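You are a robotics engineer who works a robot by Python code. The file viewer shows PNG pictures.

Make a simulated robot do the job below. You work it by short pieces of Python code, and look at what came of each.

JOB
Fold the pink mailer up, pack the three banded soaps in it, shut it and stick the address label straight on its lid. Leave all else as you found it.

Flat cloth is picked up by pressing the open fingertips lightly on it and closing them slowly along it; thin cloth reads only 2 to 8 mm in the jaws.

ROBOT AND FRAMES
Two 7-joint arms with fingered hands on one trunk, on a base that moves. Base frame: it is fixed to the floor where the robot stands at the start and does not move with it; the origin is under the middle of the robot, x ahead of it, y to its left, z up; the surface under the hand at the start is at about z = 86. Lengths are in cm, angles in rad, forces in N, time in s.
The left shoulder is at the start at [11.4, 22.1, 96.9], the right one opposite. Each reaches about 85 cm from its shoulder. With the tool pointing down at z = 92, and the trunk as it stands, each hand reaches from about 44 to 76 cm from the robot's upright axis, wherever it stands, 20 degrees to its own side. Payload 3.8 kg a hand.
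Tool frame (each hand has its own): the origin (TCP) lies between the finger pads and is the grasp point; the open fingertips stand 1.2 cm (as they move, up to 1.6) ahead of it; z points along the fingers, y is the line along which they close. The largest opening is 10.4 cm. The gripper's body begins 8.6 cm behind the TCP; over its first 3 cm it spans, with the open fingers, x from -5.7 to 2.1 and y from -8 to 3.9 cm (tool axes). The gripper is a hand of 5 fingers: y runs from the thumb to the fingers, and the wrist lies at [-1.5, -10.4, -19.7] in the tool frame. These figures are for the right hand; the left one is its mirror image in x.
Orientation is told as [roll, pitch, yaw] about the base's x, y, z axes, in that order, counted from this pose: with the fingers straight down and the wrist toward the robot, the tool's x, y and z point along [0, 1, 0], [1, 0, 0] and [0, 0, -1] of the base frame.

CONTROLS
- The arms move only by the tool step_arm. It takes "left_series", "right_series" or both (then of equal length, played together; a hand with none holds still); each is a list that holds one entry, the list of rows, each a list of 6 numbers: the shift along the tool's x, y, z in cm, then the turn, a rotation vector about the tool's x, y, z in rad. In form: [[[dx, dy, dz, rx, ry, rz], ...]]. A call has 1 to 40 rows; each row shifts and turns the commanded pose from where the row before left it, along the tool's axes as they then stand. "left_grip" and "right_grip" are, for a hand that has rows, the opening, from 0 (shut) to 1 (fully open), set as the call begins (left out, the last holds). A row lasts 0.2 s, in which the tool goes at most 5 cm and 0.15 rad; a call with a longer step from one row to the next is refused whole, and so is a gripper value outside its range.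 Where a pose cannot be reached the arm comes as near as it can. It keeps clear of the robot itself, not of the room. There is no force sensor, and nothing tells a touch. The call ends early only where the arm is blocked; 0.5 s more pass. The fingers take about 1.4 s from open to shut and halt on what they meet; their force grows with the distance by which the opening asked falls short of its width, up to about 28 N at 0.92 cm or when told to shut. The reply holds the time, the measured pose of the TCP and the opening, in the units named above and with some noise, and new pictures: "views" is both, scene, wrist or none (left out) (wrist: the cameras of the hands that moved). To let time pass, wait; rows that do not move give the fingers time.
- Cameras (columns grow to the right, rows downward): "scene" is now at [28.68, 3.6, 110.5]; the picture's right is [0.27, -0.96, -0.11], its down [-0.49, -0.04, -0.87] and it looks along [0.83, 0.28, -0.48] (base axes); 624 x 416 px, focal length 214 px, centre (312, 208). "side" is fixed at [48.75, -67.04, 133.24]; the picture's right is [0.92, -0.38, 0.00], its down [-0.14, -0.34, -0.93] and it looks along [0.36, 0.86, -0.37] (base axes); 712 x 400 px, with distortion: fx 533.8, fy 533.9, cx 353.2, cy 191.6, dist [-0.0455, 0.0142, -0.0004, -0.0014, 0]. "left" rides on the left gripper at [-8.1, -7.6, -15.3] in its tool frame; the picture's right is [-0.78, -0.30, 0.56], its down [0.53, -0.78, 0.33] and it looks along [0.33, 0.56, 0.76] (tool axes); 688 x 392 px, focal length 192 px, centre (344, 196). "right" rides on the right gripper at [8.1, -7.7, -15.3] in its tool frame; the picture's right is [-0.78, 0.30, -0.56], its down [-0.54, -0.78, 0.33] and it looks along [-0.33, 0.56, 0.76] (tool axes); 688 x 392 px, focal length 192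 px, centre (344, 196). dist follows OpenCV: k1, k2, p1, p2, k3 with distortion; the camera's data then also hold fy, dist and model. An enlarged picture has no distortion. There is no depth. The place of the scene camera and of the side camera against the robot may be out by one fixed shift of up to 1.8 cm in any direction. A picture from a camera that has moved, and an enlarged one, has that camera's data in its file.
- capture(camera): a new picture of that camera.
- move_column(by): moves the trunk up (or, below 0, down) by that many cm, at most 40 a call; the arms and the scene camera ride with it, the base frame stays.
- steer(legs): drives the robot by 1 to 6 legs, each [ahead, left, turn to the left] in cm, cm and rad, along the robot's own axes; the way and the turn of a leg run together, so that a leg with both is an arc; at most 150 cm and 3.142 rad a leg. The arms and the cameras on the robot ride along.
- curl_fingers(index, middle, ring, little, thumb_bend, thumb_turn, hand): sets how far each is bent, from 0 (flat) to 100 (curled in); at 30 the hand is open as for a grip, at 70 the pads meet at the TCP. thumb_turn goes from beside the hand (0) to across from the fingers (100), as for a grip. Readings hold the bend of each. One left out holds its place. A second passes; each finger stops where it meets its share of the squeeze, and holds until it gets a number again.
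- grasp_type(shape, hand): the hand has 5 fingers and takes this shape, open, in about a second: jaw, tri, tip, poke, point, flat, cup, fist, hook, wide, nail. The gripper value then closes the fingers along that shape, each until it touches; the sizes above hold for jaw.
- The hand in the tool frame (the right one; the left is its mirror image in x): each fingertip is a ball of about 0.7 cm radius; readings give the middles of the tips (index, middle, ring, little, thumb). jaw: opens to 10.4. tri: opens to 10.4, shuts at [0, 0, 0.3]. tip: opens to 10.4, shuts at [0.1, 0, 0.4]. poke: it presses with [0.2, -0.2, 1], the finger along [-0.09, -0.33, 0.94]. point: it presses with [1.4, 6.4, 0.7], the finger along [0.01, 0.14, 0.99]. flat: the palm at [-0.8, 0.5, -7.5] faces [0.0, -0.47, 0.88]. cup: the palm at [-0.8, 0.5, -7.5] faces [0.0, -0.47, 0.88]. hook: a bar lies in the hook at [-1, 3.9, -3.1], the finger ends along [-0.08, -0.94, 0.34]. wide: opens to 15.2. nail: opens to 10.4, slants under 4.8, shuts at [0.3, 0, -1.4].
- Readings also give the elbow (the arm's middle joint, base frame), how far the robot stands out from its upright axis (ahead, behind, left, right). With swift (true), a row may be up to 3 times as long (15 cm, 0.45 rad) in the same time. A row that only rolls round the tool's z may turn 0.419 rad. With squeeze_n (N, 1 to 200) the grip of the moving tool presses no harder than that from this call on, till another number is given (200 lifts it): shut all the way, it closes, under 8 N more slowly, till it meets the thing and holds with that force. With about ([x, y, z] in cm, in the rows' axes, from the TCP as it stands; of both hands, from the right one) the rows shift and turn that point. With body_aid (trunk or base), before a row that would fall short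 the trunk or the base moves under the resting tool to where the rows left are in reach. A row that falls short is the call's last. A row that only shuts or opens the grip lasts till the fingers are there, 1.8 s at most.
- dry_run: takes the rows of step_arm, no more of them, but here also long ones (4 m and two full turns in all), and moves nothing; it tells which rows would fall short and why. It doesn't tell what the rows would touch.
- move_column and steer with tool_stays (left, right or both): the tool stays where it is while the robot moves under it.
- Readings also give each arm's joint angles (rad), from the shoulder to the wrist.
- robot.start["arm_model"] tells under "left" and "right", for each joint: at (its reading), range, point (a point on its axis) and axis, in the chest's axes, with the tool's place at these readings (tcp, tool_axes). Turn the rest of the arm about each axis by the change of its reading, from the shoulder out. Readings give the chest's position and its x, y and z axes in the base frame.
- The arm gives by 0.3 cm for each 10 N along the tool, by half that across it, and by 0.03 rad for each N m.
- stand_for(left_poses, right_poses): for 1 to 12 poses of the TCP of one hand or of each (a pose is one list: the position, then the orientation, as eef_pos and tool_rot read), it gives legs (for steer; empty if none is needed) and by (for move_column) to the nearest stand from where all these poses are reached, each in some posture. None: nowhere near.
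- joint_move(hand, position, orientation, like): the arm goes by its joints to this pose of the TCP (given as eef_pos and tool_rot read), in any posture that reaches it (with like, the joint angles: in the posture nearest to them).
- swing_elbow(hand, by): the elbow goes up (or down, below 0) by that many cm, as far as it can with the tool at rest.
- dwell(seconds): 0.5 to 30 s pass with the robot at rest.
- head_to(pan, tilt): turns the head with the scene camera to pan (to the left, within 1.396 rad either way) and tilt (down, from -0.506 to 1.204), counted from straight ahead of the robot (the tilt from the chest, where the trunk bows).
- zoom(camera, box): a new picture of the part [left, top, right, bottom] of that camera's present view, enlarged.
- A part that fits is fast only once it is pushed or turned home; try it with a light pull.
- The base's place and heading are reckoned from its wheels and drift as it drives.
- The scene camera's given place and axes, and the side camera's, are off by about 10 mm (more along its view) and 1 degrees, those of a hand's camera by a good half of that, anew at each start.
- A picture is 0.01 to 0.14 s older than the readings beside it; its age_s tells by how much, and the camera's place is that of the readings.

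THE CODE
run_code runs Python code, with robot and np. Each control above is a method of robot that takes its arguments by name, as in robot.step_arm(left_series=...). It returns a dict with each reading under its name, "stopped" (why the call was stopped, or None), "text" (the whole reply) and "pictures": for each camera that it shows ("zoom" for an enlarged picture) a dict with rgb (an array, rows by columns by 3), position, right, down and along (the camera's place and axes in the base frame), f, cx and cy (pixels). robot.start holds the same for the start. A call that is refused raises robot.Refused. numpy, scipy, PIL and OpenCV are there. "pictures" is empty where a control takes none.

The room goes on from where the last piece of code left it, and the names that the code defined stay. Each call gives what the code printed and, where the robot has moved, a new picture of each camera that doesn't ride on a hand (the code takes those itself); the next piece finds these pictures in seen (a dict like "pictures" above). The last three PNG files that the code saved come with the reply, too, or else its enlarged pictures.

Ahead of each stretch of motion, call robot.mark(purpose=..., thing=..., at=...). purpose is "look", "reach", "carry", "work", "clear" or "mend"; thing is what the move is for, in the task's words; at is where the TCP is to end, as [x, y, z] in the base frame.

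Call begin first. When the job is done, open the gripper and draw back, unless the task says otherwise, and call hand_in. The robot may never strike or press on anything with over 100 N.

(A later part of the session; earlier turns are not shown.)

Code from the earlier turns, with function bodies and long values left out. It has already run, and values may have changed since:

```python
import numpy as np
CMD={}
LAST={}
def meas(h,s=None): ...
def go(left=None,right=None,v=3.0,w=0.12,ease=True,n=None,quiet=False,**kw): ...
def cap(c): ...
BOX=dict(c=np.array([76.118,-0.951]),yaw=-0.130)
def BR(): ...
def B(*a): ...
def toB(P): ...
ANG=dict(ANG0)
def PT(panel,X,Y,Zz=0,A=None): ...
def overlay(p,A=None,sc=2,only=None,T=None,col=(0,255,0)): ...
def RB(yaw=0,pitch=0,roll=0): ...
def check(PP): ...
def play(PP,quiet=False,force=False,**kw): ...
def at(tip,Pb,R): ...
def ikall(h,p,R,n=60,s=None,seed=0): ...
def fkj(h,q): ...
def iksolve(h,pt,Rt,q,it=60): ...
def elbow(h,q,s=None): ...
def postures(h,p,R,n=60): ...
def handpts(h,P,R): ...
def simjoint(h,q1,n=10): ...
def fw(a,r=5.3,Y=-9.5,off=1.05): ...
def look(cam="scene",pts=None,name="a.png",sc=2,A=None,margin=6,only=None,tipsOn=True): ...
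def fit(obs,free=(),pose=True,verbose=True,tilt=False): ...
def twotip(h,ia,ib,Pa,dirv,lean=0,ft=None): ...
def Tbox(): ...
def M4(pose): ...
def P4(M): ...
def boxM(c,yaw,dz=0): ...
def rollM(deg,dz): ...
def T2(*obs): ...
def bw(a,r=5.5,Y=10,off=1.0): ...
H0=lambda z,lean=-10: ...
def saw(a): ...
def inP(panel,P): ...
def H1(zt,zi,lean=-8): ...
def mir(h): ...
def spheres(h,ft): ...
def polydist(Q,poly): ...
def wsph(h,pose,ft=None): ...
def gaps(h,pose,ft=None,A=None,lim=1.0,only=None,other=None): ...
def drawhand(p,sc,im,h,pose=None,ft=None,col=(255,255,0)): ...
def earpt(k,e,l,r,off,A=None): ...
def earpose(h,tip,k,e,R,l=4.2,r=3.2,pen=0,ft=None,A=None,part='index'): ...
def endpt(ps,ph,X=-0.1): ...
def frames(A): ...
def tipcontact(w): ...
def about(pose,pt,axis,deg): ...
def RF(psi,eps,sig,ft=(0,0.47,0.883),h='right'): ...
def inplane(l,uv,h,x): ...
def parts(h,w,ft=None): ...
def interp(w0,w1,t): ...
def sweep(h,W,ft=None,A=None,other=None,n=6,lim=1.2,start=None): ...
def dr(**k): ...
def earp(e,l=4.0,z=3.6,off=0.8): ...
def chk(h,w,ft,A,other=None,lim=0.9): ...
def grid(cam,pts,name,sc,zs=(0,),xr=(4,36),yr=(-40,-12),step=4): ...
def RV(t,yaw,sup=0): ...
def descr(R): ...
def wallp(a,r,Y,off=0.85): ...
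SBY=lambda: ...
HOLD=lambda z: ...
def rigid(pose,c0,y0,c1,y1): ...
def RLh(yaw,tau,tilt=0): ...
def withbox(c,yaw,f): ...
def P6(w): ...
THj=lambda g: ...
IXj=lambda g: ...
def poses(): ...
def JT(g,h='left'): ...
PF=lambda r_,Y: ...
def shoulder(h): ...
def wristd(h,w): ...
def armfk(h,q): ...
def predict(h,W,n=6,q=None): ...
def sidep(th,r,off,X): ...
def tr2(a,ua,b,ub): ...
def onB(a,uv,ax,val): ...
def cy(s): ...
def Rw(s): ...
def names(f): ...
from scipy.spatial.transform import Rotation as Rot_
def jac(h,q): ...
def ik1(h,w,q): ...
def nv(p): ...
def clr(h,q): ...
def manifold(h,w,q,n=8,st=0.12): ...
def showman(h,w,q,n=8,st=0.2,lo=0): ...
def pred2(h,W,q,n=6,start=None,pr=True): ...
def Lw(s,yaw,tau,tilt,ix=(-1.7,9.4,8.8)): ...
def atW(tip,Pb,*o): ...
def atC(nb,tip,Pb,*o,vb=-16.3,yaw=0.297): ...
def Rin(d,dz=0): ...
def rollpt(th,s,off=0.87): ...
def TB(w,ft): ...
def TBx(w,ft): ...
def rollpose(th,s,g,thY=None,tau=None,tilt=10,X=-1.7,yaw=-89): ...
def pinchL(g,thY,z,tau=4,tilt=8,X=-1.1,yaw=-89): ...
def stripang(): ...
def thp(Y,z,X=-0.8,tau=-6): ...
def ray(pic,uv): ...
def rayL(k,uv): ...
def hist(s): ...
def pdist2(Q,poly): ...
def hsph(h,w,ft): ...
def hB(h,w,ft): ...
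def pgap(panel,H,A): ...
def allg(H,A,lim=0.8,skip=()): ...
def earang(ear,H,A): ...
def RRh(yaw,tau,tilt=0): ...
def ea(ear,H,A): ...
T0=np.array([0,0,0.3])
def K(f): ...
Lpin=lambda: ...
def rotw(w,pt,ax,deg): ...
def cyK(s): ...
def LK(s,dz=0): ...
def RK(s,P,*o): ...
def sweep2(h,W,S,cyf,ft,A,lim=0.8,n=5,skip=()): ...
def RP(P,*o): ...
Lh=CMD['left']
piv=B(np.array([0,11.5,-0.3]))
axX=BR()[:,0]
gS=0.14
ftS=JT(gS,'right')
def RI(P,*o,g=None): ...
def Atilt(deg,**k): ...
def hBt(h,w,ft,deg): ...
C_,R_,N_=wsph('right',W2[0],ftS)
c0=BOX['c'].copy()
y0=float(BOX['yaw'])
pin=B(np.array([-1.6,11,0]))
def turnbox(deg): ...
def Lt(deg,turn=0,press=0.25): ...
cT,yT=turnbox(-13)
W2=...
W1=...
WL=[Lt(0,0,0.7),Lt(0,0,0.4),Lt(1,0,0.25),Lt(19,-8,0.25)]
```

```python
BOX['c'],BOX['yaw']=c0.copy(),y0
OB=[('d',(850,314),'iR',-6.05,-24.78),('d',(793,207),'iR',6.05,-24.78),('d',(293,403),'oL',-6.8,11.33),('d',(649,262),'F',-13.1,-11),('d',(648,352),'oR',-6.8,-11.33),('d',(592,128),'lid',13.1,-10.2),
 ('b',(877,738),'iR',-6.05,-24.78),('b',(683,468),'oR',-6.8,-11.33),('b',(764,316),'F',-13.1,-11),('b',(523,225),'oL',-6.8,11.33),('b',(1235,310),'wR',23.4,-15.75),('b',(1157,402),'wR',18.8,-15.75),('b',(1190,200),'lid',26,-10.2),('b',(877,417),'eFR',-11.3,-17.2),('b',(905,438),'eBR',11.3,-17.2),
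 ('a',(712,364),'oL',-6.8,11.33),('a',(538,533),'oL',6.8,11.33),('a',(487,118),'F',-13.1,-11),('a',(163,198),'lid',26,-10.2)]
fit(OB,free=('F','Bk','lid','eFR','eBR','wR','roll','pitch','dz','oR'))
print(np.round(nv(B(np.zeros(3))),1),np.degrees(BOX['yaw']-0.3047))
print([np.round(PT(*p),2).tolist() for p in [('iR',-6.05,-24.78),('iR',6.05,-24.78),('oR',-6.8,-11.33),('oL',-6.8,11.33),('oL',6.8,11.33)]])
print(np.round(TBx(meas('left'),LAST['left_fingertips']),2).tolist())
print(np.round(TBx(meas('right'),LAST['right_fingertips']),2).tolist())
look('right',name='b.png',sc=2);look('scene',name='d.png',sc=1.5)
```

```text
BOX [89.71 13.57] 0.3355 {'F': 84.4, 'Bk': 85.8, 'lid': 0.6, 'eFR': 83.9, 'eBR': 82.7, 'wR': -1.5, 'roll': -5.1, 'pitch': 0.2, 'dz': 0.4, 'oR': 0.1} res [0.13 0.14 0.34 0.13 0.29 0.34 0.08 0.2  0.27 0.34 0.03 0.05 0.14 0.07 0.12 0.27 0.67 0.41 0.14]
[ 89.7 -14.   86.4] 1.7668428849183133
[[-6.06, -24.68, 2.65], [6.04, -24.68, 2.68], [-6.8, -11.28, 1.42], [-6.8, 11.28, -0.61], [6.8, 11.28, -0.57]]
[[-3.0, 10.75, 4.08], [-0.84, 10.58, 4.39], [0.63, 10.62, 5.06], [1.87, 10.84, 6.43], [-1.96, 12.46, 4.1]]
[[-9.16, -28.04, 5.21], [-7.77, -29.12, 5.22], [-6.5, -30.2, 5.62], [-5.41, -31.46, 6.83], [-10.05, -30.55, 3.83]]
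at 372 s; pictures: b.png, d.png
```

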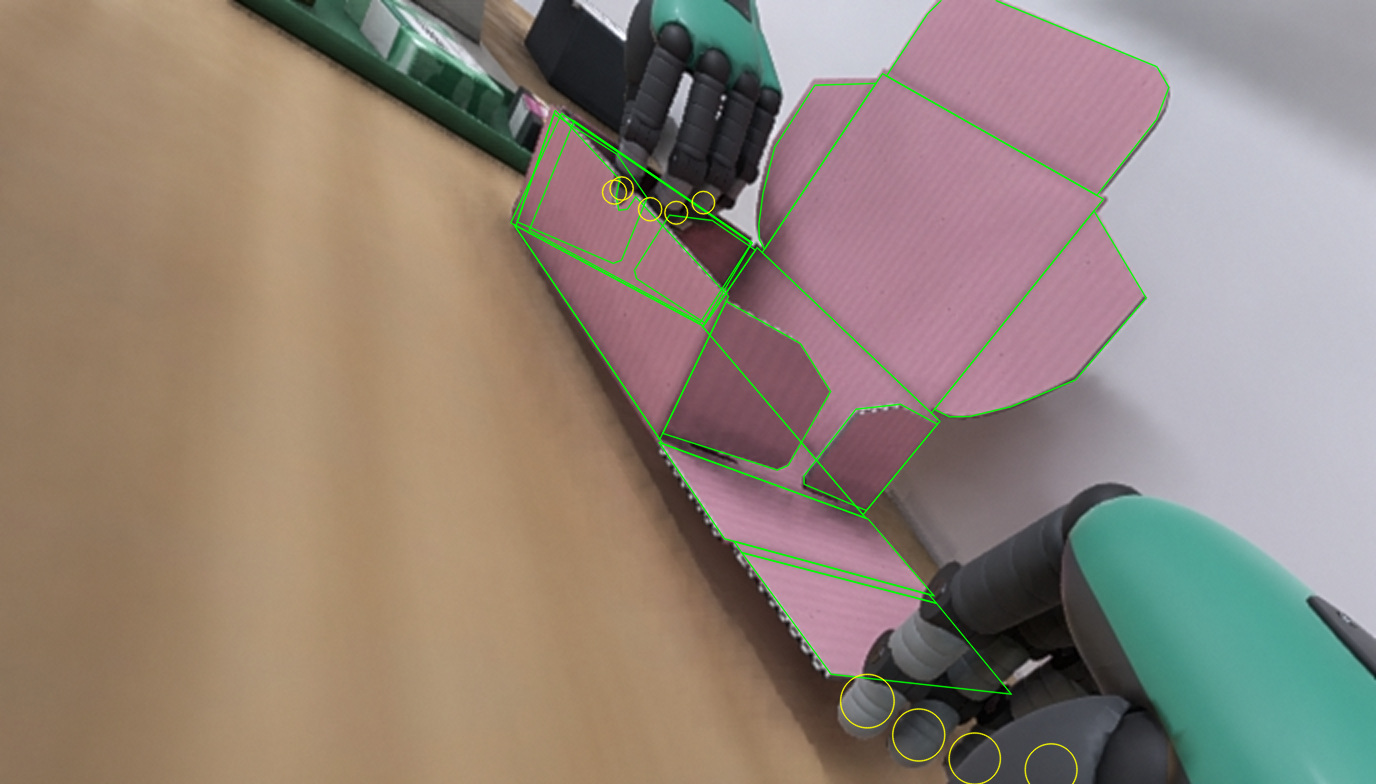

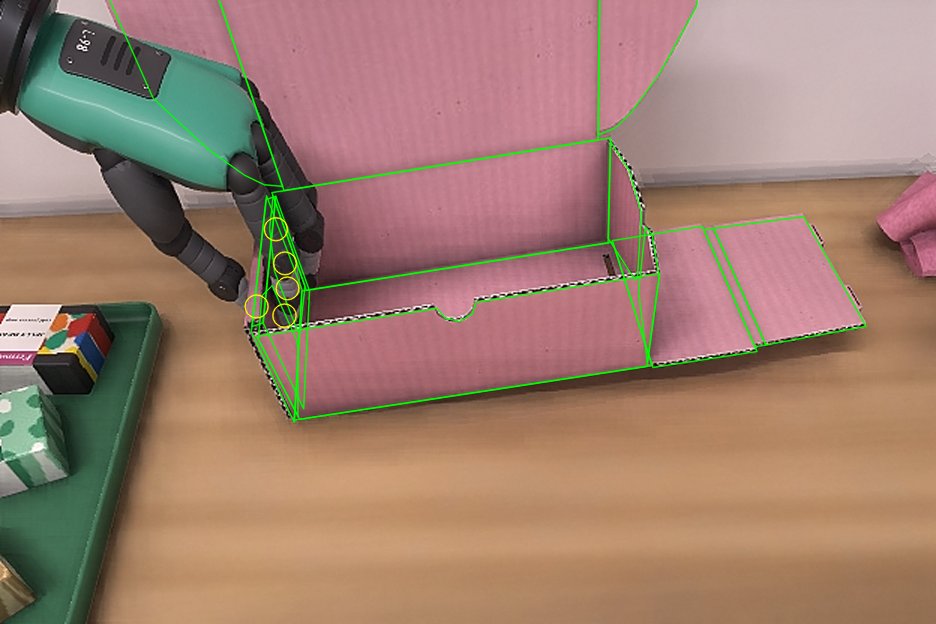

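```python
Lc=CMD['left'];eY=BR()[:,1];ez=np.array([0,0,1.])
WL=[(Lc[0]-0.5*ez,Lc[1]),(Lc[0]-0.5*ez+0.95*eY,Lc[1])]
pred2('left',WL,np.array(LAST['left_joint angles']))
WRr=[RI((-3,-28.3,4.5),66,30),RI((-2.2,-27.3,3.6),67,31)]
pred2('right',WRr+[RI((-1.7,-20,4),74,31),RI((-1.7,-14.3,9.2),82,26),RI((-1.7,-9.5,8.8),88,17,4),RI((-1.7,-7.6,5.9),89,18,6),RI((-1.7,-8,1.3),89,-11,4)],np.array(LAST['right_joint angles']))
for w in WRr:
    C_,R_,N_=wsph('right',w,ftS)
    print({str(n_):(np.round(nv(C_[N_==n_][np.argmin((C_[:,2]-R_)[N_==n_])])[:2],0).tolist(),round(float((C_[:,2]-R_)[N_==n_].min())-86.15,1)) for n_ in ('little','thumb','wrist','cam')})
robot.mark(purpose='work',thing='pink mailer, tipped to lift its right panel',at=list(map(float,WL[-1][0])))
r=go(left=WL,right=WRr,v=1.5,w=0.08,n=None)
ANG.update(roll=-15,dz=2.6)
look('right',name='b.png',sc=2);look('scene',name='d.png',sc=1.5);look('side',name='c.png',sc=1.5)
```

```text
0 el [60.6 24.6 96.2] wr [ 88.2  11.  108. ] [ 1.15  0.61 -0.61  1.46  1.62 -1.51 -1.1 ] clr [2.7 4.  1.9 9. ] 
1 el [60.4 25.1 96.2] wr [ 88.2  11.9 108. ] [ 1.14  0.63 -0.6   1.46  1.63 -1.51 -1.11] clr [2.8 4.  1.7 9. ] 
0 el [ 49.2 -58.  105.3] wr [ 81.8 -61.9 102.4] [ 1.54  1.03 -1.39  1.1   2.65 -1.21 -1.5 ] clr [9. 9. 9. 9.] 
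1 el [ 50.3 -57.2 104.7] wr [ 82.8 -61.2 101.1] [ 1.52  0.98 -1.39  1.04  2.66 -1.22 -1.54] clr [9.  8.9 9.  9. ] 
2 el [ 52.8 -55.3 104.6] wr [ 85.6 -54.4 101.5] [ 1.55  0.88 -1.41  1.09  2.64 -1.2  -1.51] clr [9.  8.9 9.  9. ] 
3 el [ 55.8 -52.8 107.5] wr [ 88.4 -47.9 108.5] [ 1.7   0.76 -1.44  1.09  2.55 -1.28 -1.37] clr [9. 9. 9. 9.] 
4 el [ 57.8 -50.5 109.1] wr [ 89.2 -40.8 111. ] [ 1.78  0.65 -1.51  1.13  2.42 -1.25 -1.34] clr [9. 9. 9. 9.] 
5 el [ 57.9 -50.3 107.7] wr [ 88.9 -39.1 107.9] [ 1.72  0.64 -1.51  1.17  2.42 -1.18 -1.39] clr [9. 9. 9. 9.] 
6 el [ 60.3 -46.1 111.9] wr [ 88.9 -29.9 109.8] [ 1.91  0.48 -1.76  1.19  2.09 -1.19 -1.08] clr [9. 9. 9. 9.] 
{'little': ([92.0, -45.0], 5.7), 'thumb': ([87.0, -45.0], 2.7), 'wrist': ([84.0, -57.0], 11.2), 'cam': ([74.0, -55.0], 11.9)}
{'little': ([93.0, -44.0], 4.8), 'thumb': ([88.0, -44.0], 1.8), 'wrist': ([85.0, -56.0], 10.0), 'cam': ([75.0, -54.0], 10.7)}
t 374.3 stopped: None
left [83.72, 24.73, 90.67] [0.146, -0.163, -1.417] err [-0.24 -0.03  0.53] gap 0.33 bend [67.0, 69.0, 71.0, 71.0, 67.0, 100.0] elbow [50.3, 41.8, 96.12] q [1.14, 0.64, -0.59, 1.47, 1.64, -1.52, -1.1]
right [97.17, -14.49, 89.7] [0.005, -0.538, 1.498] err [ 0.04 -0.12  0.11] gap 1.36 bend [64.0, 64.0, 64.0, 64.0, 65.0, 100.0] elbow [64.98, -39.39, 102.92] q [1.4, 0.97, -1.16, 1.05, 2.52, -1.25, -1.47]
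at 374 s; pictures: scene, side, b.png, d.png, c.png
```

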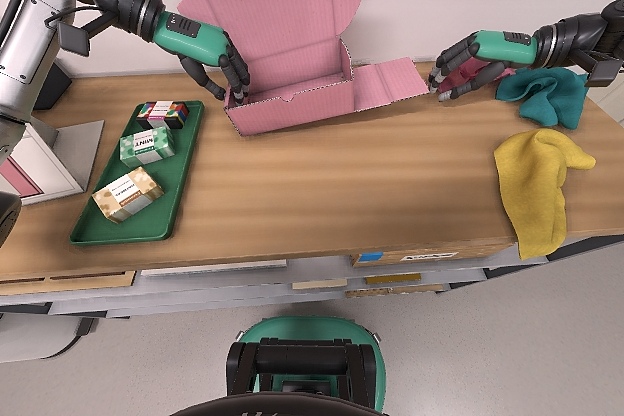

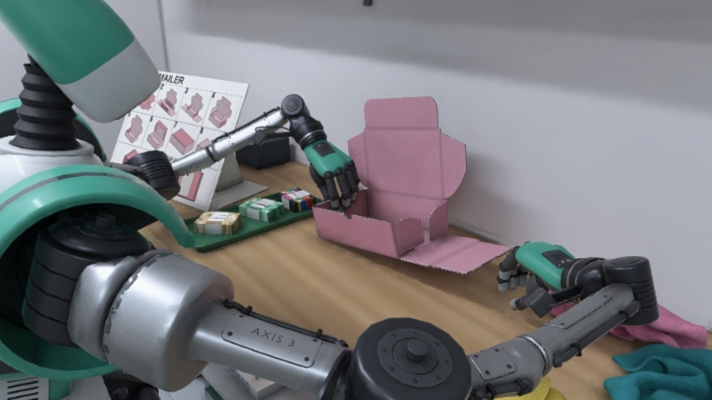

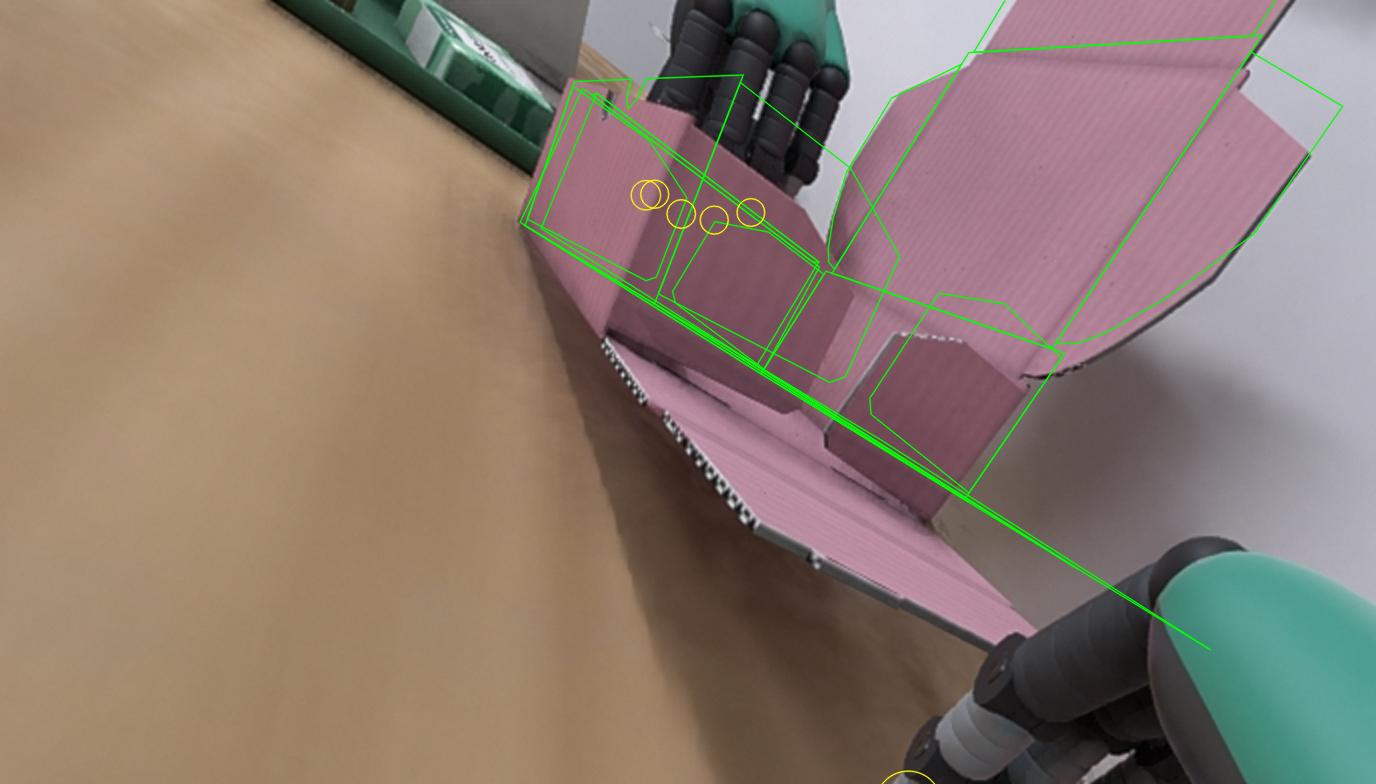

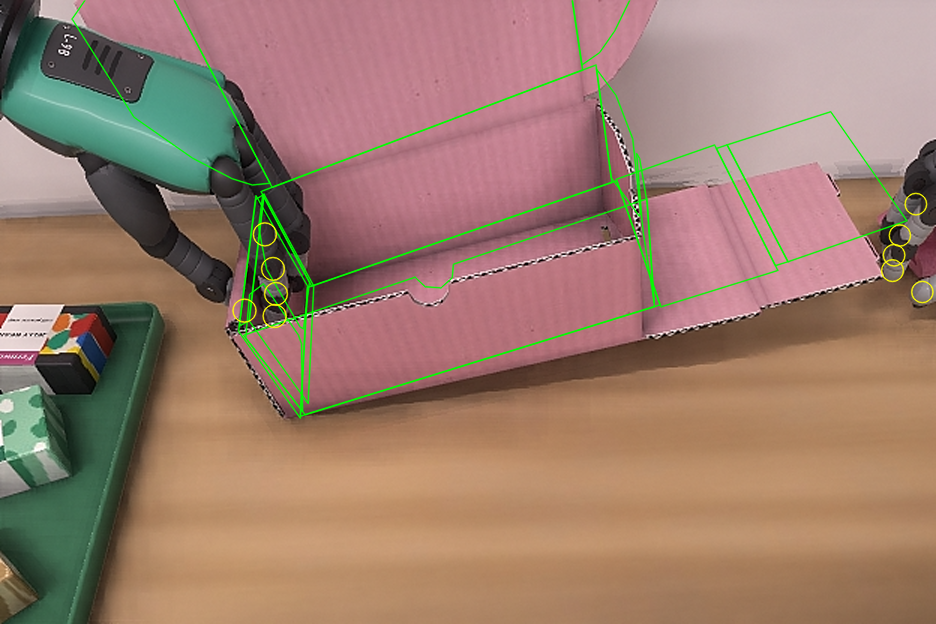

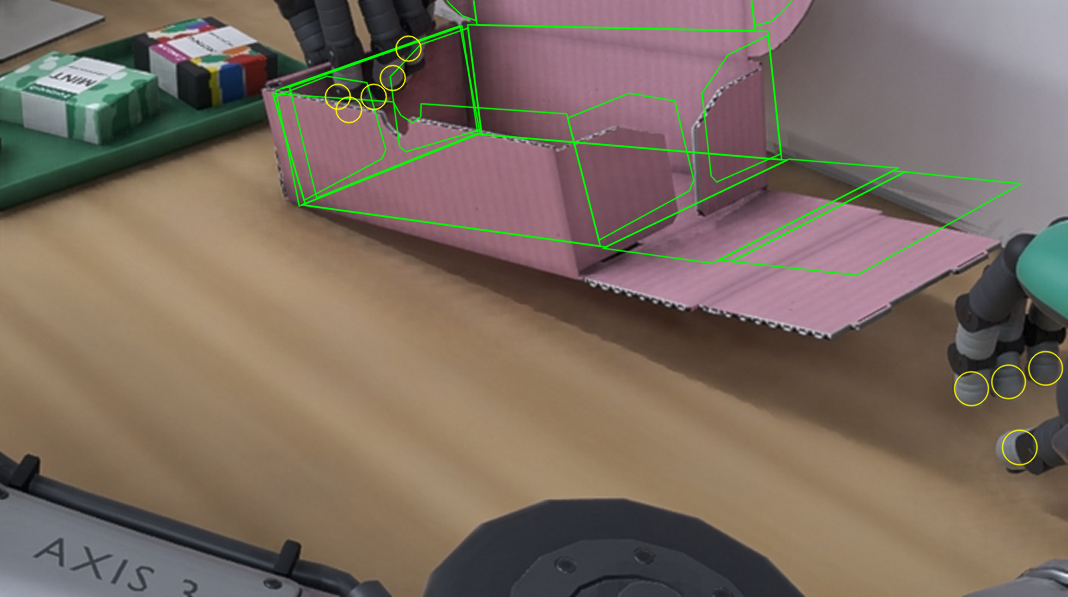

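```python
OB=[('d',(885,273),'iR',-6.05,-24.78),('d',(817,164),'iR',6.05,-24.78),('d',(286,417),'oL',-6.8,11.33),('d',(638,236),'F',-13.1,-11),('d',(647,338),'oR',-6.8,-11.33),('d',(587,95),'lid',13.1,-10.2),
 ('b',(757,526),'iR',-6.05,-24.78),('b',(604,339),'oR',-6.8,-11.33),('b',(692,115),'F',-13.1,-11),('b',(521,222),'oL',-6.8,11.33),('b',(1309,156),'wR',23.4,-15.75),('b',(1214,279),'wR',18.8,-15.75),('b',(1248,71),'lid',26,-10.2),('b',(853,294),'eFR',-11.3,-17.2),('b',(895,335),'eBR',11.3,-17.2),
 ('c',(831,337),'iR',-6.05,-24.78),('c',(1000,244),'iR',6.05,-24.78),('c',(583,281),'oR',-6.8,-11.33),('c',(558,150),'F',-13.1,-11)]
fit(OB,free=('F','Bk','lid','eFR','eBR','wR','roll','pitch','dz','oR'))
print(np.round(nv(B(np.zeros(3))),1),np.degrees(BOX['yaw']-0.3047))
print([np.round(PT(*p),2).tolist() for p in [('iR',-6.05,-24.78),('iR',6.05,-24.78),('oR',-6.8,-11.33),('oL',-6.8,11.33),('oL',6.8,11.33)]])
print(np.round(TBx(meas('left'),LAST['left_fingertips']),2).tolist())
C_,R_,N_=hB('right',meas('right'),np.array(LAST['right_fingertips']))
for n_ in ('index','middle'):
    m=N_==n_;print(n_,np.round(np.c_[C_[m],R_[m]][::2],1).tolist())
```

```text
BOX [89.44 14.08] 0.3067 {'F': 84.4, 'Bk': 86.0, 'lid': -0.2, 'eFR': 86.1, 'eBR': 81.4, 'wR': -0.7, 'roll': -10.8, 'pitch': 0.5, 'dz': 1.6, 'oR': 0.4} res [0.29 0.08 0.07 0.12 0.08 0.49 0.17 0.08 0.15 0.07 0.16 0.07 0.04 0.09 0.19 0.07 0.21 0.13 0.08]
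[ 89.6 -13.4  86.4] 0.11711366197905732
[[-6.09, -24.32, 6.37], [6.01, -24.32, 6.47], [-6.82, -11.13, 3.76], [-6.78, 11.13, -0.49], [6.82, 11.13, -0.38]]
[[-2.89, 10.87, 3.89], [-1.13, 10.86, 4.16], [0.34, 10.96, 4.84], [1.67, 11.16, 6.17], [-2.15, 12.76, 3.84]]
index [[-3.0, -30.8, 11.5, 1.0], [-2.7, -30.3, 10.7, 0.9], [-2.4, -29.8, 9.9, 0.9], [-2.2, -29.2, 9.1, 0.9], [-1.9, -28.7, 8.2, 0.8], [-1.8, -28.5, 7.8, 0.8], [-1.7, -28.3, 6.8, 0.8], [-1.6, -28.2, 5.8, 0.7], [-1.5, -28.1, 4.7, 0.7], [-1.3, -28.0, 3.7, 0.6]]
middle [[-0.8, -31.5, 11.7, 1.0], [-0.5, -30.8, 10.9, 0.9], [-0.2, -30.1, 10.2, 0.9], [0.0, -29.3, 9.4, 0.9], [0.3, -28.6, 8.6, 0.8], [0.5, -28.3, 8.3, 0.8], [0.4, -28.3, 7.2, 0.8], [0.4, -28.4, 6.2, 0.7], [0.3, -28.5, 5.2, 0.7], [0.3, -28.6, 4.2, 0.6]]
at 374 s; pictures: none, as the robot has not moved
```

```python
# flat frame of the box, pivot at its left bottom edge
BOX['c']=BOX['c']+BR()[:2,1]*(-0.2)
ANG.update(roll=0,pitch=0,dz=0,oR=0,eFR=85,eBR=82)
piv=B(np.array([0,11.5,-0.3]));axX=BR()[:,0]
def panelang(H,A):
    for e in np.arange(100,-1,-1.0):
        A2=dict(A);A2['oR']=e
        o=min([pgap(k,H,A2)+(k,) for k in ('oR','sR','iR')],key=lambda v:v[0])
        if o[0]<0:
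            c_=o[2];rr=np.hypot(c_[1]+11.33,c_[2]+0.15)
            return int(e),str(o[1]),'r',round(float(rr),1)
    return None
gS=0.04;ftS=JT(gS,'right')
for tilt,P,o in [(14,(-1.5,-26,2.1),(68,32)),(14,(-1.5,-24,2.1),(70,32)),(14,(-1.5,-23,2.1),(70,32)),(10,(-1.5,-22,2.1),(72,32)),(5,(-1.5,-20.5,2.2),(74,32)),(0,(-1.5,-19,2.4),(76,32)),(0,(-1.5,-16.5,4.5),(80,30)),(0,(-1.5,-14.3,7.3),(84,28)),(0,(-1.5,-12.6,9.5),(87,26))]:
    w=RI(P,*o);H=hBt('right',w,ftS,tilt)
    C_,R_,N_=wsph('right',w,ftS)
    print(tilt,P,panelang(H,ANG),'low',round((C_[:,2]-R_).min()-86.15,1))
C_,R_,N_=wsph('left',CMD['left'],JT(0.05));card=np.array([[70+12.7*t,24+2.4*t+u,87+25*t] for t in np.linspace(0,1,20) for u in (0,3,6)])
Cn=np.array([nv(c_) for c_ in C_]);d=np.linalg.norm(Cn[:,None]-card[None],axis=2).min(1)-R_;print(N_[d.argmin()],d.min())
```

```text
14 (-1.5, -26, 2.1) None low 0.8
14 (-1.5, -24, 2.1) None low 0.8
14 (-1.5, -23, 2.1) (0, 'middle', 'r', 14.2) low 0.8
10 (-1.5, -22, 2.1) (15, 'index', 'r', 14.2) low 0.8
5 (-1.5, -20.5, 2.2) (32, 'index', 'r', 14.1) low 0.9
0 (-1.5, -19, 2.4) (48, 'middle', 'r', 13.6) low 1.1
0 (-1.5, -16.5, 4.5) (67, 'middle', 'r', 10.4) low 3.2
0 (-1.5, -14.3, 7.3) (83, 'middle', 'r', 12.2) low 6.1
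0 (-1.5, -12.6, 9.5) (91, 'middle', 'r', 13.6) low 8.4
cam 11.50861479626289
at 374 s; pictures: none, as the robot has not moved
```

```python
def panelang(H,A):
    for e in np.arange(100,-1,-1.0):
        A2=dict(A);A2['oR']=e
        o=min([pgap(k,H,A2)+(k,) for k in ('oR','sR','iR')],key=lambda v:v[0])
        if o[0]<0:
            c_=o[2];rr=np.hypot(c_[1]+11.33,c_[2]+0.15)
            m=H[2]==o[1];i=int(np.argmin(np.linalg.norm(H[0][m]-c_,axis=1)))
            return int(e),str(o[1]),'sph',i,'r',round(float(rr),1)
    return None
for tilt,P,o in [(14,(-1.5,-23,2.0),(70,33)),(14,(-1.5,-22,2.0),(70,33)),(13,(-1.5,-21,2.2),(72,33)),(11,(-1.5,-22,2.0),(72,33)),(11,(-1.5,-21,2.2),(72,33)),(9,(-1.5,-20,2.5),(74,33)),(4,(-1.5,-19,2.7),(76,33)),(0,(-1.5,-18,3),(78,32))]:
    w=RI(P,*o);H=hBt('right',w,ftS,tilt)
    print(tilt,P,panelang(H,ANG))
C_,R_,N_=hB('right',RI((-1.5,-22,2.0),70,33),ftS);m=N_=='middle';print(np.round(C_[m][:,1:],1).tolist())
```

```text
14 (-1.5, -23, 2.0) None
14 (-1.5, -22, 2.0) (4, 'index', 'sph', 2, 'r', 14.1)
13 (-1.5, -21, 2.2) (12, 'index', 'sph', 0, 'r', 14.0)
11 (-1.5, -22, 2.0) (11, 'index', 'sph', 2, 'r', 14.2)
11 (-1.5, -21, 2.2) (16, 'index', 'sph', 0, 'r', 14.2)
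9 (-1.5, -20, 2.5) (25, 'index', 'sph', 0, 'r', 13.7)
4 (-1.5, -19, 2.7) (40, 'index', 'sph', 0, 'r', 14.0)
0 (-1.5, -18, 3) (54, 'middle', 'sph', 9, 'r', 10.1)
[[-25.3, 10.2], [-25.0, 9.8], [-24.6, 9.4], [-24.3, 9.0], [-23.9, 8.6], [-23.6, 8.2], [-23.2, 7.8], [-22.9, 7.4], [-22.5, 7.0], [-22.2, 6.6], [-22.2, 6.6], [-22.2, 6.1], [-22.2, 5.5], [-22.3, 5.0], [-22.3, 4.5], [-22.4, 4.0], [-22.4, 3.5], [-22.5, 3.0], [-22.5, 2.5], [-22.6, 2.0]]
at 374 s; pictures: none, as the robot has not moved
```

```python
Lc=CMD['left'];eY=BR()[:,1]
WL=[(Lc[0]+0.65*eY-0.1*ez,Lc[1])]*2
WRr=[RI((-1.6,-26.5,2.2),69,32),RI((-1.5,-23.8,1.9),70,33)]
robot.mark(purpose='reach',thing='right side panel of the pink mailer',at=list(map(float,WRr[-1][0])))
r=go(left=WL,right=WRr,v=1.0,w=0.08,right_grip=gS*10.4/15.2)
print(np.round(TBx(meas('right'),LAST['right_fingertips']),2).tolist())
ANG.update(roll=-14.5,dz=2.55)
ptsR=np.array([B(np.array(p)) for p in [(-7,-11,0),(-7,-28,0),(7,-28,12),(7,-11,12),(-7,-11,10)]])
look('side',ptsR,name='c.png',sc=1.5);look('scene',ptsR,name='d.png',sc=1.5);look('right',name='b.png',sc=1.5)
```

```text
t 376.0 stopped: None
left [83.51, 25.2, 90.65] [0.146, -0.167, -1.416] err [-0.25 -0.18  0.61] gap 0.33 bend [68.0, 69.0, 71.0, 72.0, 67.0, 100.0] elbow [49.28, 42.52, 96.47] q [1.13, 0.65, -0.58, 1.47, 1.65, -1.52, -1.11]
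right [95.86, -10.29, 88.03] [0.002, -0.57, 1.522] err [ 0.04 -0.06 -0.1 ] gap 0.36 bend [69.0, 68.0, 68.0, 68.0, 69.0, 100.0] elbow [64.88, -38.76, 101.46] q [1.3, 0.93, -1.08, 1.13, 2.48, -1.18, -1.46]
[[-1.45, -23.84, 1.67], [0.13, -24.49, 1.68], [1.68, -25.18, 1.98], [2.92, -26.17, 3.15], [-1.42, -25.63, 0.91]]
at 376 s; pictures: scene, side, c.png, d.png, b.png
```

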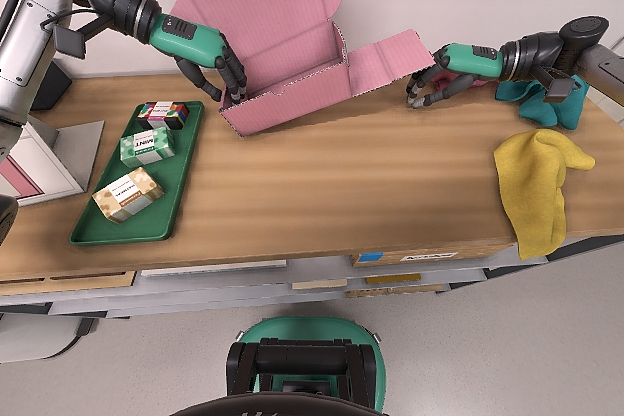

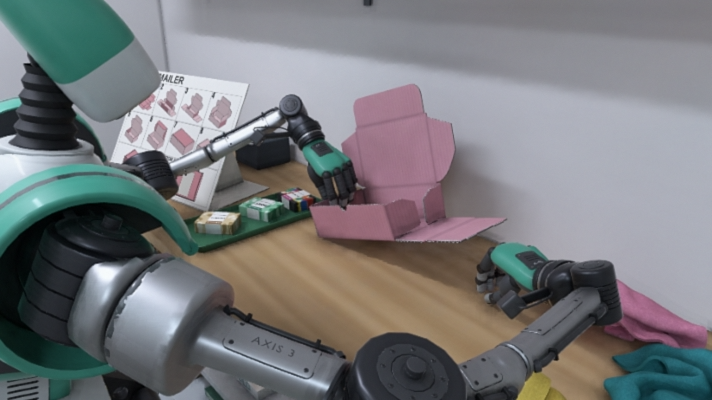

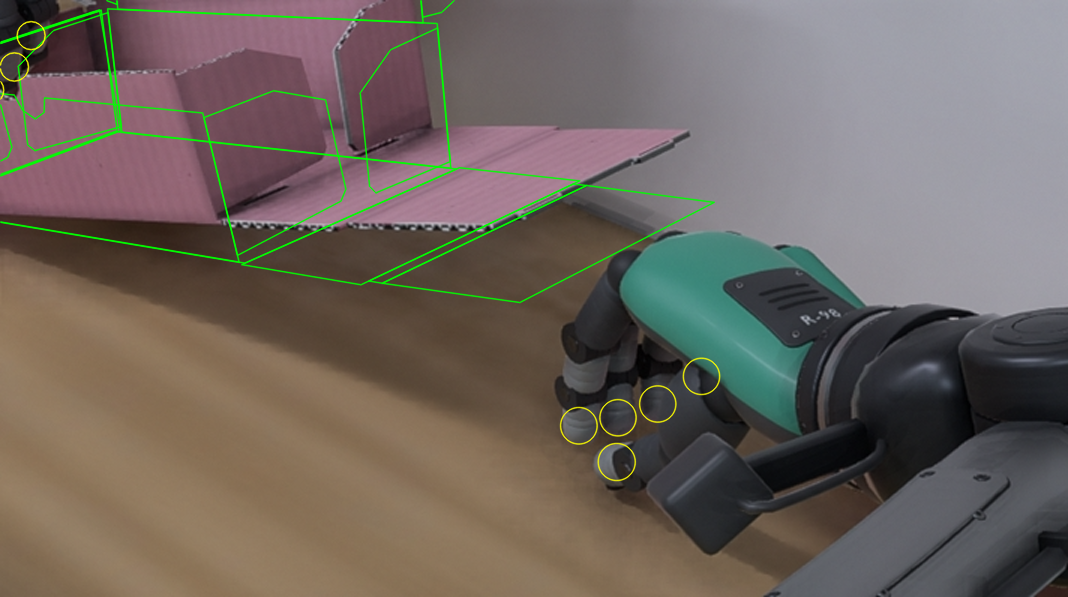

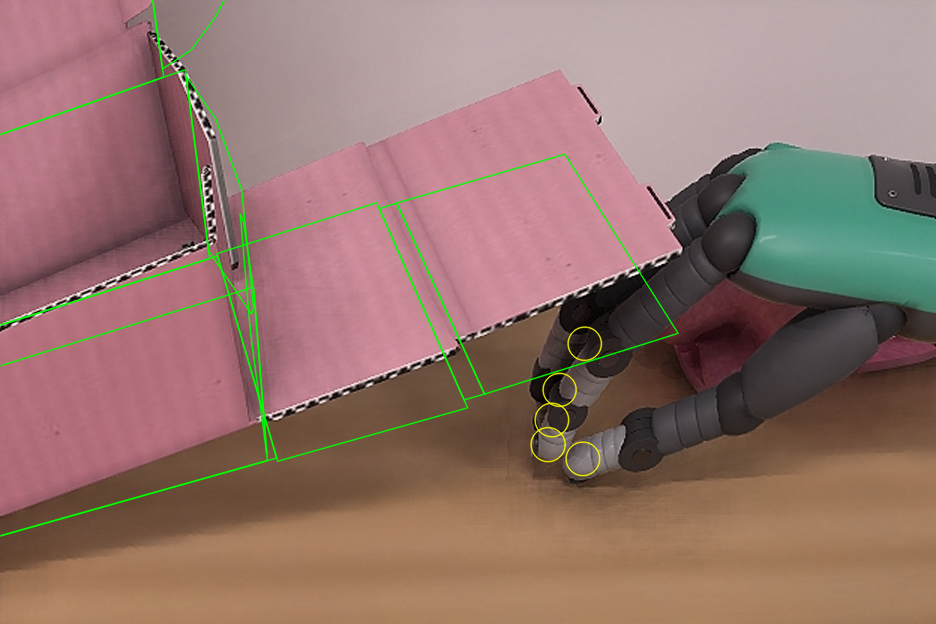

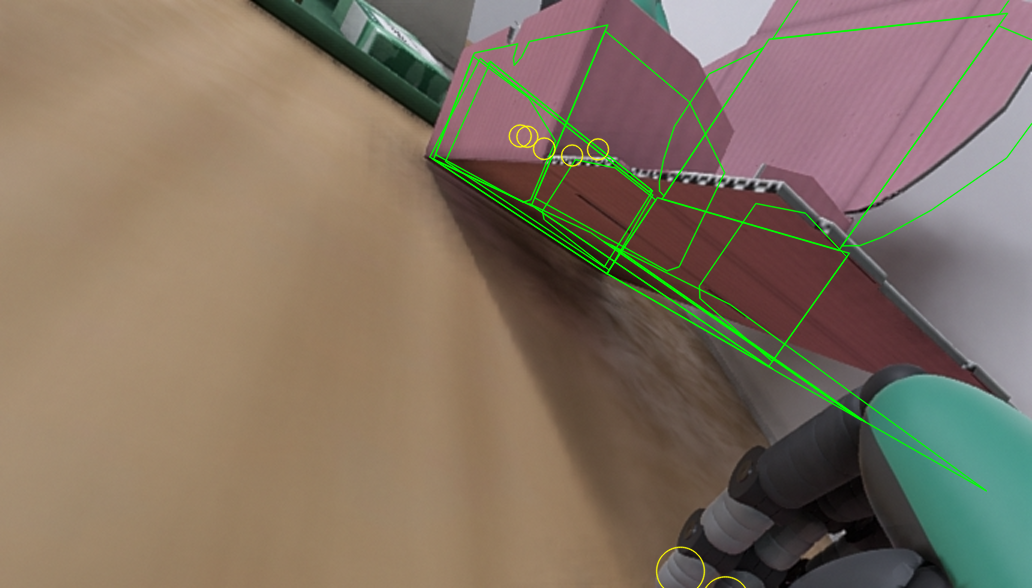

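```python
OB=[('d',(681,254),'iR',-6.05,-24.78),('d',(559,71),'iR',6.05,-24.78),('d',(212,241),'F',-13.1,-11),('d',(256,419),'oR',-6.8,-11.33),('d',(127,20),'lid',13.1,-10.2),
 ('b',(782,185),'iR',-6.05,-24.78),('b',(550,158),'oR',-6.8,-11.33),('b',(428,155),'oL',-6.8,11.33),
 ('c',(492,228),'iR',-6.05,-24.78),('c',(689,132),'iR',6.05,-24.78),('c',(224,222),'oR',-6.8,-11.33),('c',(178,73),'F',-13.1,-11)]
fit(OB,free=('roll','pitch','dz'))
pl=PT('oL',0,11.33);print(np.round(pl,2),[np.round(PT(*p),2).tolist() for p in [('iR',-6.05,-24.78),('iR',6.05,-24.78)]],np.degrees(BOX['yaw']-0.3047))
tilt0=-ANG['roll']
BOX['c']=BOX['c']+BR()[:2,1]*(pl[1]-11.33);ANG.update(roll=0,pitch=0,dz=0)
piv=B(np.array([0,11.5,-0.3]));axX=BR()[:,0]
Lm=meas('left');L_flat=rotw(Lm,piv,axX,tilt0)
print(np.round(toB(L_flat[0]+L_flat[1]@T0),2),descr(L_flat[1]),descr(RLh(-89,-10,7)))
print(np.round(TBx(L_flat,LAST['left_fingertips']),2).tolist())
for tilt,P,o in [(tilt0,(-1.5,-20,2.2),(73,33)),(tilt0,(-1.5,-19,2.3),(74,33)),(13,(-1.5,-18.6,2.5),(76,33)),(6,(-1.5,-18.2,2.8),(78,32)),(0,(-1.5,-17.5,3.3),(80,31))]:
    w=RI(P,*o);H=hBt('right',w,ftS,tilt)
    print(round(tilt),P,panelang(H,ANG))
```

```text
BOX [89.28 14.63] 0.3105 {'roll': -18.6, 'pitch': 1.1, 'dz': 3.3} res [0.1  0.05 0.03 0.07 0.17 0.02 0.07 0.12 0.11 0.16 0.03 0.14]
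[ 0.07 10.74 -0.15] [[-6.2, -23.49, 11.23], [5.9, -23.49, 11.47]] 0.3329192987771224
[-2.23 10.97  3.98] (np.float64(-84.5), np.float64(70.1), np.float64(-74.0)) (np.float64(-68.6), np.float64(70.6), np.float64(-68.5))
[[-2.92, 10.08, 3.62], [-1.28, 10.09, 3.88], [0.44, 9.96, 4.6], [1.64, 9.65, 5.88], [-2.06, 11.94, 4.2]]
19 (-1.5, -20, 2.2) None
19 (-1.5, -19, 2.3) (1, 'middle', 'sph', 0, 'r', 12.6)
13 (-1.5, -18.6, 2.5) (18, 'index', 'sph', 0, 'r', 12.0)
6 (-1.5, -18.2, 2.8) (39, 'index', 'sph', 0, 'r', 13.0)
0 (-1.5, -17.5, 3.3) (58, 'middle', 'sph', 9, 'r', 9.9)
at 376 s; pictures: none, as the robot has not moved
```

```python
def Lf(tilt,yaw,tau,Y=10.9,press=0.8):
    w=rotw(at(T0,np.array([-2.15,Y,4.0]),RLh(yaw,tau,7)),piv,axX,-tilt);return (w[0]-press*ez,w[1])
print(np.round(CMD['left'][0]-Lf(tilt0,-102,-9,10.97)[0],2),np.degrees(np.linalg.norm(Rot_.from_matrix(CMD['left'][1]@Lf(tilt0,-102,-9)[1].T).as_rotvec())))
WL=[CMD['left'],Lf(13,-99,-10),Lf(6,-96,-11),Lf(0,-93,-12,10.8)]
WRr=[RI((-1.5,-20,2.3),73,33),RI((-1.5,-18.6,2.6),76,33),RI((-1.5,-18.2,2.9),78,32),RI((-1.5,-17.6,3.3),80,31)]
pred2('left',WL,np.array(LAST['left_joint angles']));pred2('right',WRr,np.array(LAST['right_joint angles']))
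robot.mark(purpose='work',thing='right side wall of the pink mailer',at=list(map(float,WRr[-1][0])))
r=go(left=WL,right=WRr,v=1.0,w=0.05)
ANG.update(oR=57)
look('side',name='c.png',sc=1.5);look('scene',name='d.png',sc=1.5);look('left',name='a.png',sc=2)
```

```text
[0.19 0.16 0.17] 2.7397650620672054
0 el [60.2 25.5 96.2] wr [ 88.2  12.6 107.9] [ 1.13  0.64 -0.59  1.46  1.64 -1.52 -1.12] clr [3.3 4.  1.4 9. ] 
1 el [60.9 25.1 97. ] wr [ 87.2   9.7 109.3] [ 1.18  0.64 -0.66  1.52  1.53 -1.53 -1.03] clr [3.3 4.1 1.7 9. ] 
2 el [62. 24. 98.] wr [ 86.8   6.4 110.7] [ 1.25  0.6  -0.74  1.52  1.43 -1.57 -0.91] clr [3.6 4.9 2.7 9. ] 
3 el [63.  22.8 98.9] wr [ 86.5   3.3 111.5] [ 1.3   0.56 -0.81  1.52  1.34 -1.62 -0.81] clr [3.7 6.  3.8 9. ] 
0 el [ 51.5 -55.3 100.9] wr [ 84.3 -53.6  99.4] [ 1.32  0.88 -1.1   1.17  2.46 -1.16 -1.43] clr [9. 7. 9. 9.] 
1 el [ 52.5 -54.5 100.9] wr [ 85.4 -52.4  99.7] [ 1.34  0.84 -1.11  1.14  2.45 -1.2  -1.44] clr [9.  7.3 9.  9. ] 
2 el [ 53.3 -54.  101.2] wr [ 86.1 -51.9 100.3] [ 1.37  0.81 -1.12  1.11  2.44 -1.24 -1.44] clr [9.  7.7 9.  9. ] 
3 el [ 54.  -53.4 101.6] wr [ 86.9 -51.2 101.1] [ 1.39  0.78 -1.13  1.09  2.42 -1.28 -1.43] clr [9.  8.3 9.  9. ] 
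t 378.5 stopped: None
left [83.92, 23.69, 90.68] [0.127, 0.204, -1.284] err [-0.17  0.07  0.76] gap 0.29 bend [70.0, 70.0, 71.0, 71.0, 67.0, 100.0] elbow [53.22, 40.53, 98.99] q [1.31, 0.56, -0.79, 1.53, 1.35, -1.63, -0.8]
right [93.96, -4.16, 89.62] [0.001, -0.54, 1.705] err [-0.17 -0.14  0.06] gap 0.32 bend [68.0, 69.0, 68.0, 68.0, 69.0, 100.0] elbow [67.74, -34.58, 101.58] q [1.4, 0.78, -1.14, 1.08, 2.43, -1.27, -1.44]
at 378 s; pictures: scene, side, c.png, d.png, a.png
```

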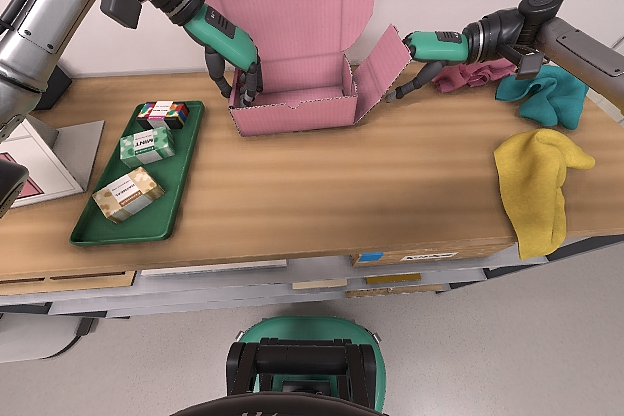

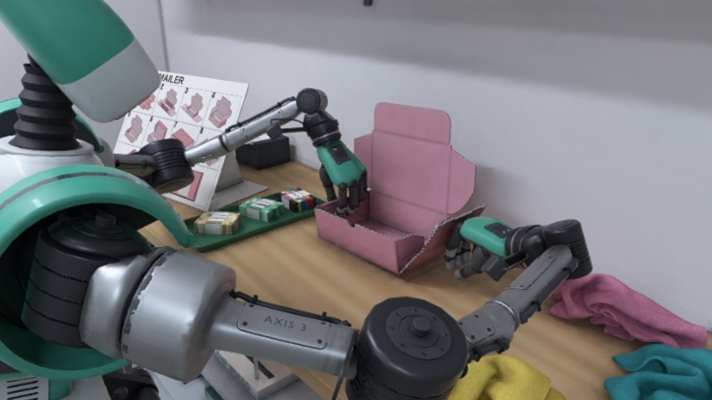

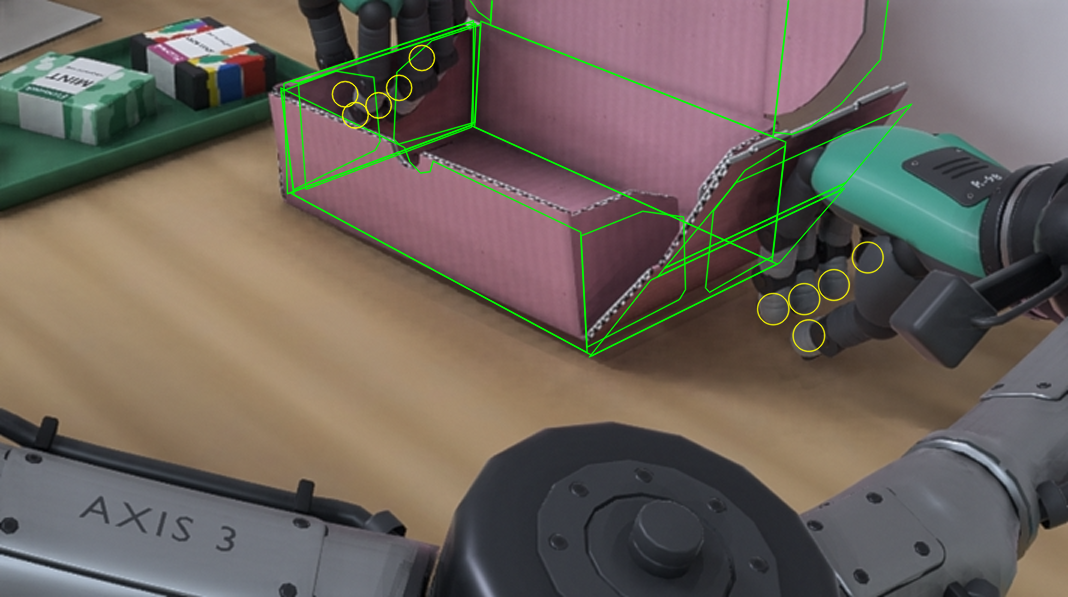

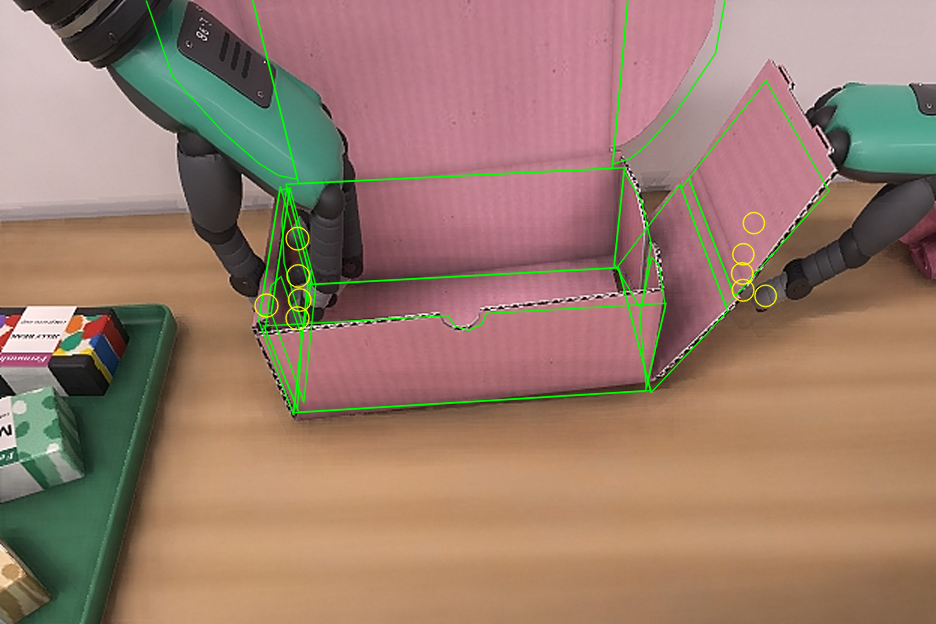

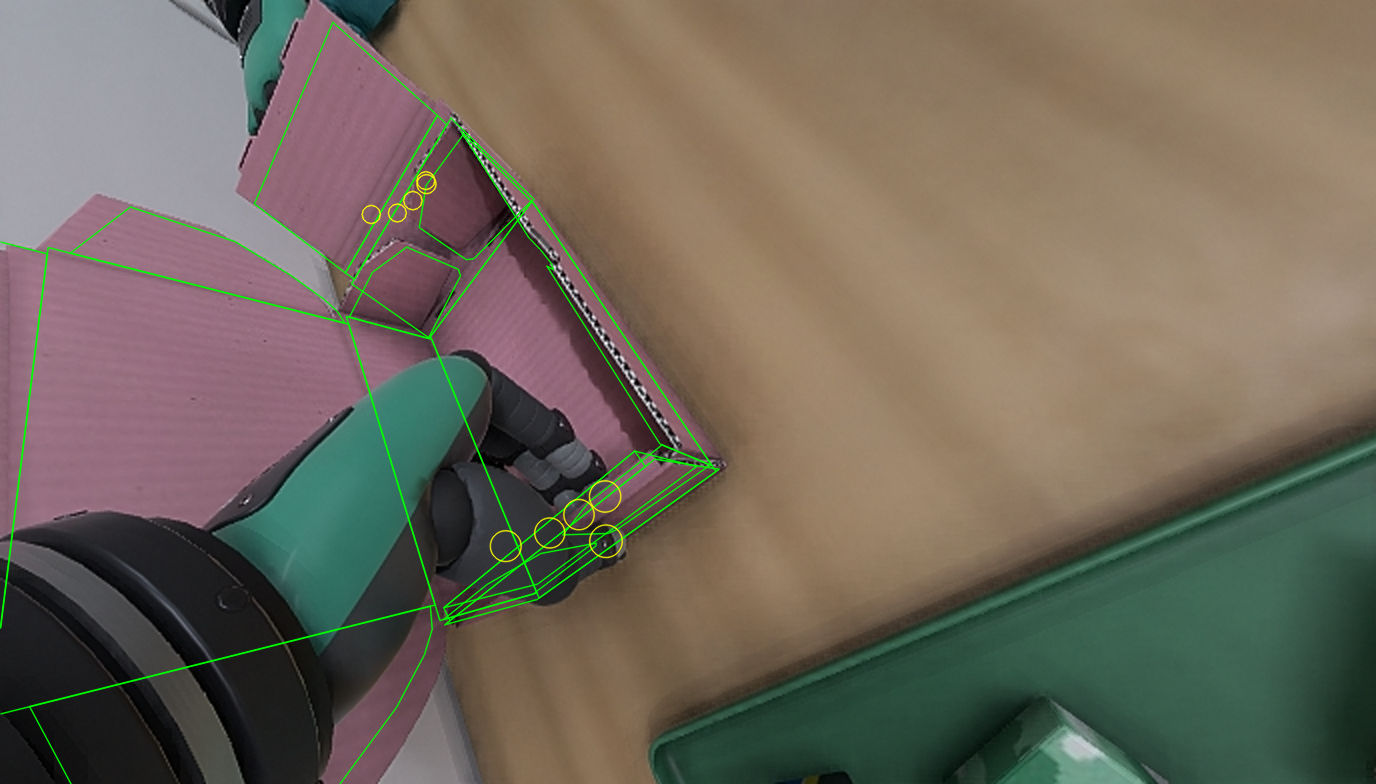

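```python
def rollR(th,s,g,tau=None,thY=None,tilt=4,X=-1.6,yaw=89,pr=True):
    Y,z=rollpt(th,s);ft=JT(g,'right')
    f=lambda t: at(ft[0],np.array([X,-Y,z]),RRh(yaw,t,tilt))
    if tau is None: tau=min(np.arange(0,45,0.5),key=lambda t:abs(TBx(f(t),ft)[4][1]+thY))
    if pr: print(th,'tau',tau,np.round(TBx(f(tau),ft)[[0,1,2,4]],1).tolist())
    return f(tau)
g=0.3;ft=JT(g,'right')
W=[RI((-1.6,-16.6,5.2),82,30,g=g),RI((-1.6,-14.3,8.6),86,28,g=g),RI((-1.6,-12.3,11),88,26,2,g=g),rollR(22,4.5,g,tau=24)]
for w in W[:3]: print(panelang(hB('right',w,ft),ANG),allg(hB('right',w,ft),ANG,1.2,('oR','sR','iR')))
print(allg(hB('right',W[3],ft),ANG,1.5,('oR','sR','iR')))
pred2('right',W,np.array(LAST['right_joint angles']))
r=go(right=W,left=[Lf(0,-93,-14,10.7)]*4,v=1.0,w=0.06,right_grip=g*10.4/15.2)
ANG.update(oR=89,sR=14,iR=9,eFR=90,eBR=90)
look('side',name='c.png',sc=1.5);look('scene',name='d.png',sc=1.5);look('left',name='a.png',sc=2)
```

```text
22 tau 24 [[-1.6, -10.3, 11.5], [0.1, -10.3, 11.5], [1.7, -10.4, 12.1], [-0.9, -14.6, 9.7]]
(66, 'middle', 'sph', 9, 'r', 11.3) {}
(82, 'middle', 'sph', 9, 'r', 13.6) {}
(90, 'middle', 'sph', 14, 'r', 13.7) {}
{}
0 el [ 54.5 -53.2 102.4] wr [ 87.3 -51.2 102.7] [ 1.44  0.78 -1.15  1.07  2.42 -1.33 -1.43] clr [9. 9. 9. 9.] 
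1 el [ 56.2 -51.9 104.1] wr [ 88.8 -48.5 106.8] [ 1.53  0.71 -1.16  1.04  2.39 -1.39 -1.36] clr [9. 9. 9. 9.] 
2 el [ 56.9 -51.2 105.3] wr [ 89.1 -46.  109.9] [ 1.59  0.69 -1.17  1.07  2.36 -1.39 -1.33] clr [9. 9. 9. 9.] 
3 el [ 57.3 -50.9 105.8] wr [ 89.  -43.5 111.2] [ 1.61  0.67 -1.19  1.12  2.32 -1.35 -1.3 ] clr [9. 9. 9. 9.] 
t 381.6 stopped: None
left [84.01, 23.43, 90.75] [0.128, 0.239, -1.28] err [-0.12 -0.09  0.83] gap 0.28 bend [70.0, 70.0, 71.0, 72.0, 67.0, 100.0] elbow [53.69, 40.58, 99.39] q [1.32, 0.55, -0.81, 1.52, 1.32, -1.65, -0.79]
right [92.36, 1.74, 97.3] [-0.071, -0.415, 1.892] err [ 0.02 -0.09 -0.04] gap 3.03 bend [58.0, 58.0, 58.0, 58.0, 59.0, 100.0] elbow [69.89, -31.16, 105.76] q [1.61, 0.66, -1.18, 1.11, 2.31, -1.35, -1.3]
at 382 s; pictures: scene, side, c.png, d.png, a.png
```

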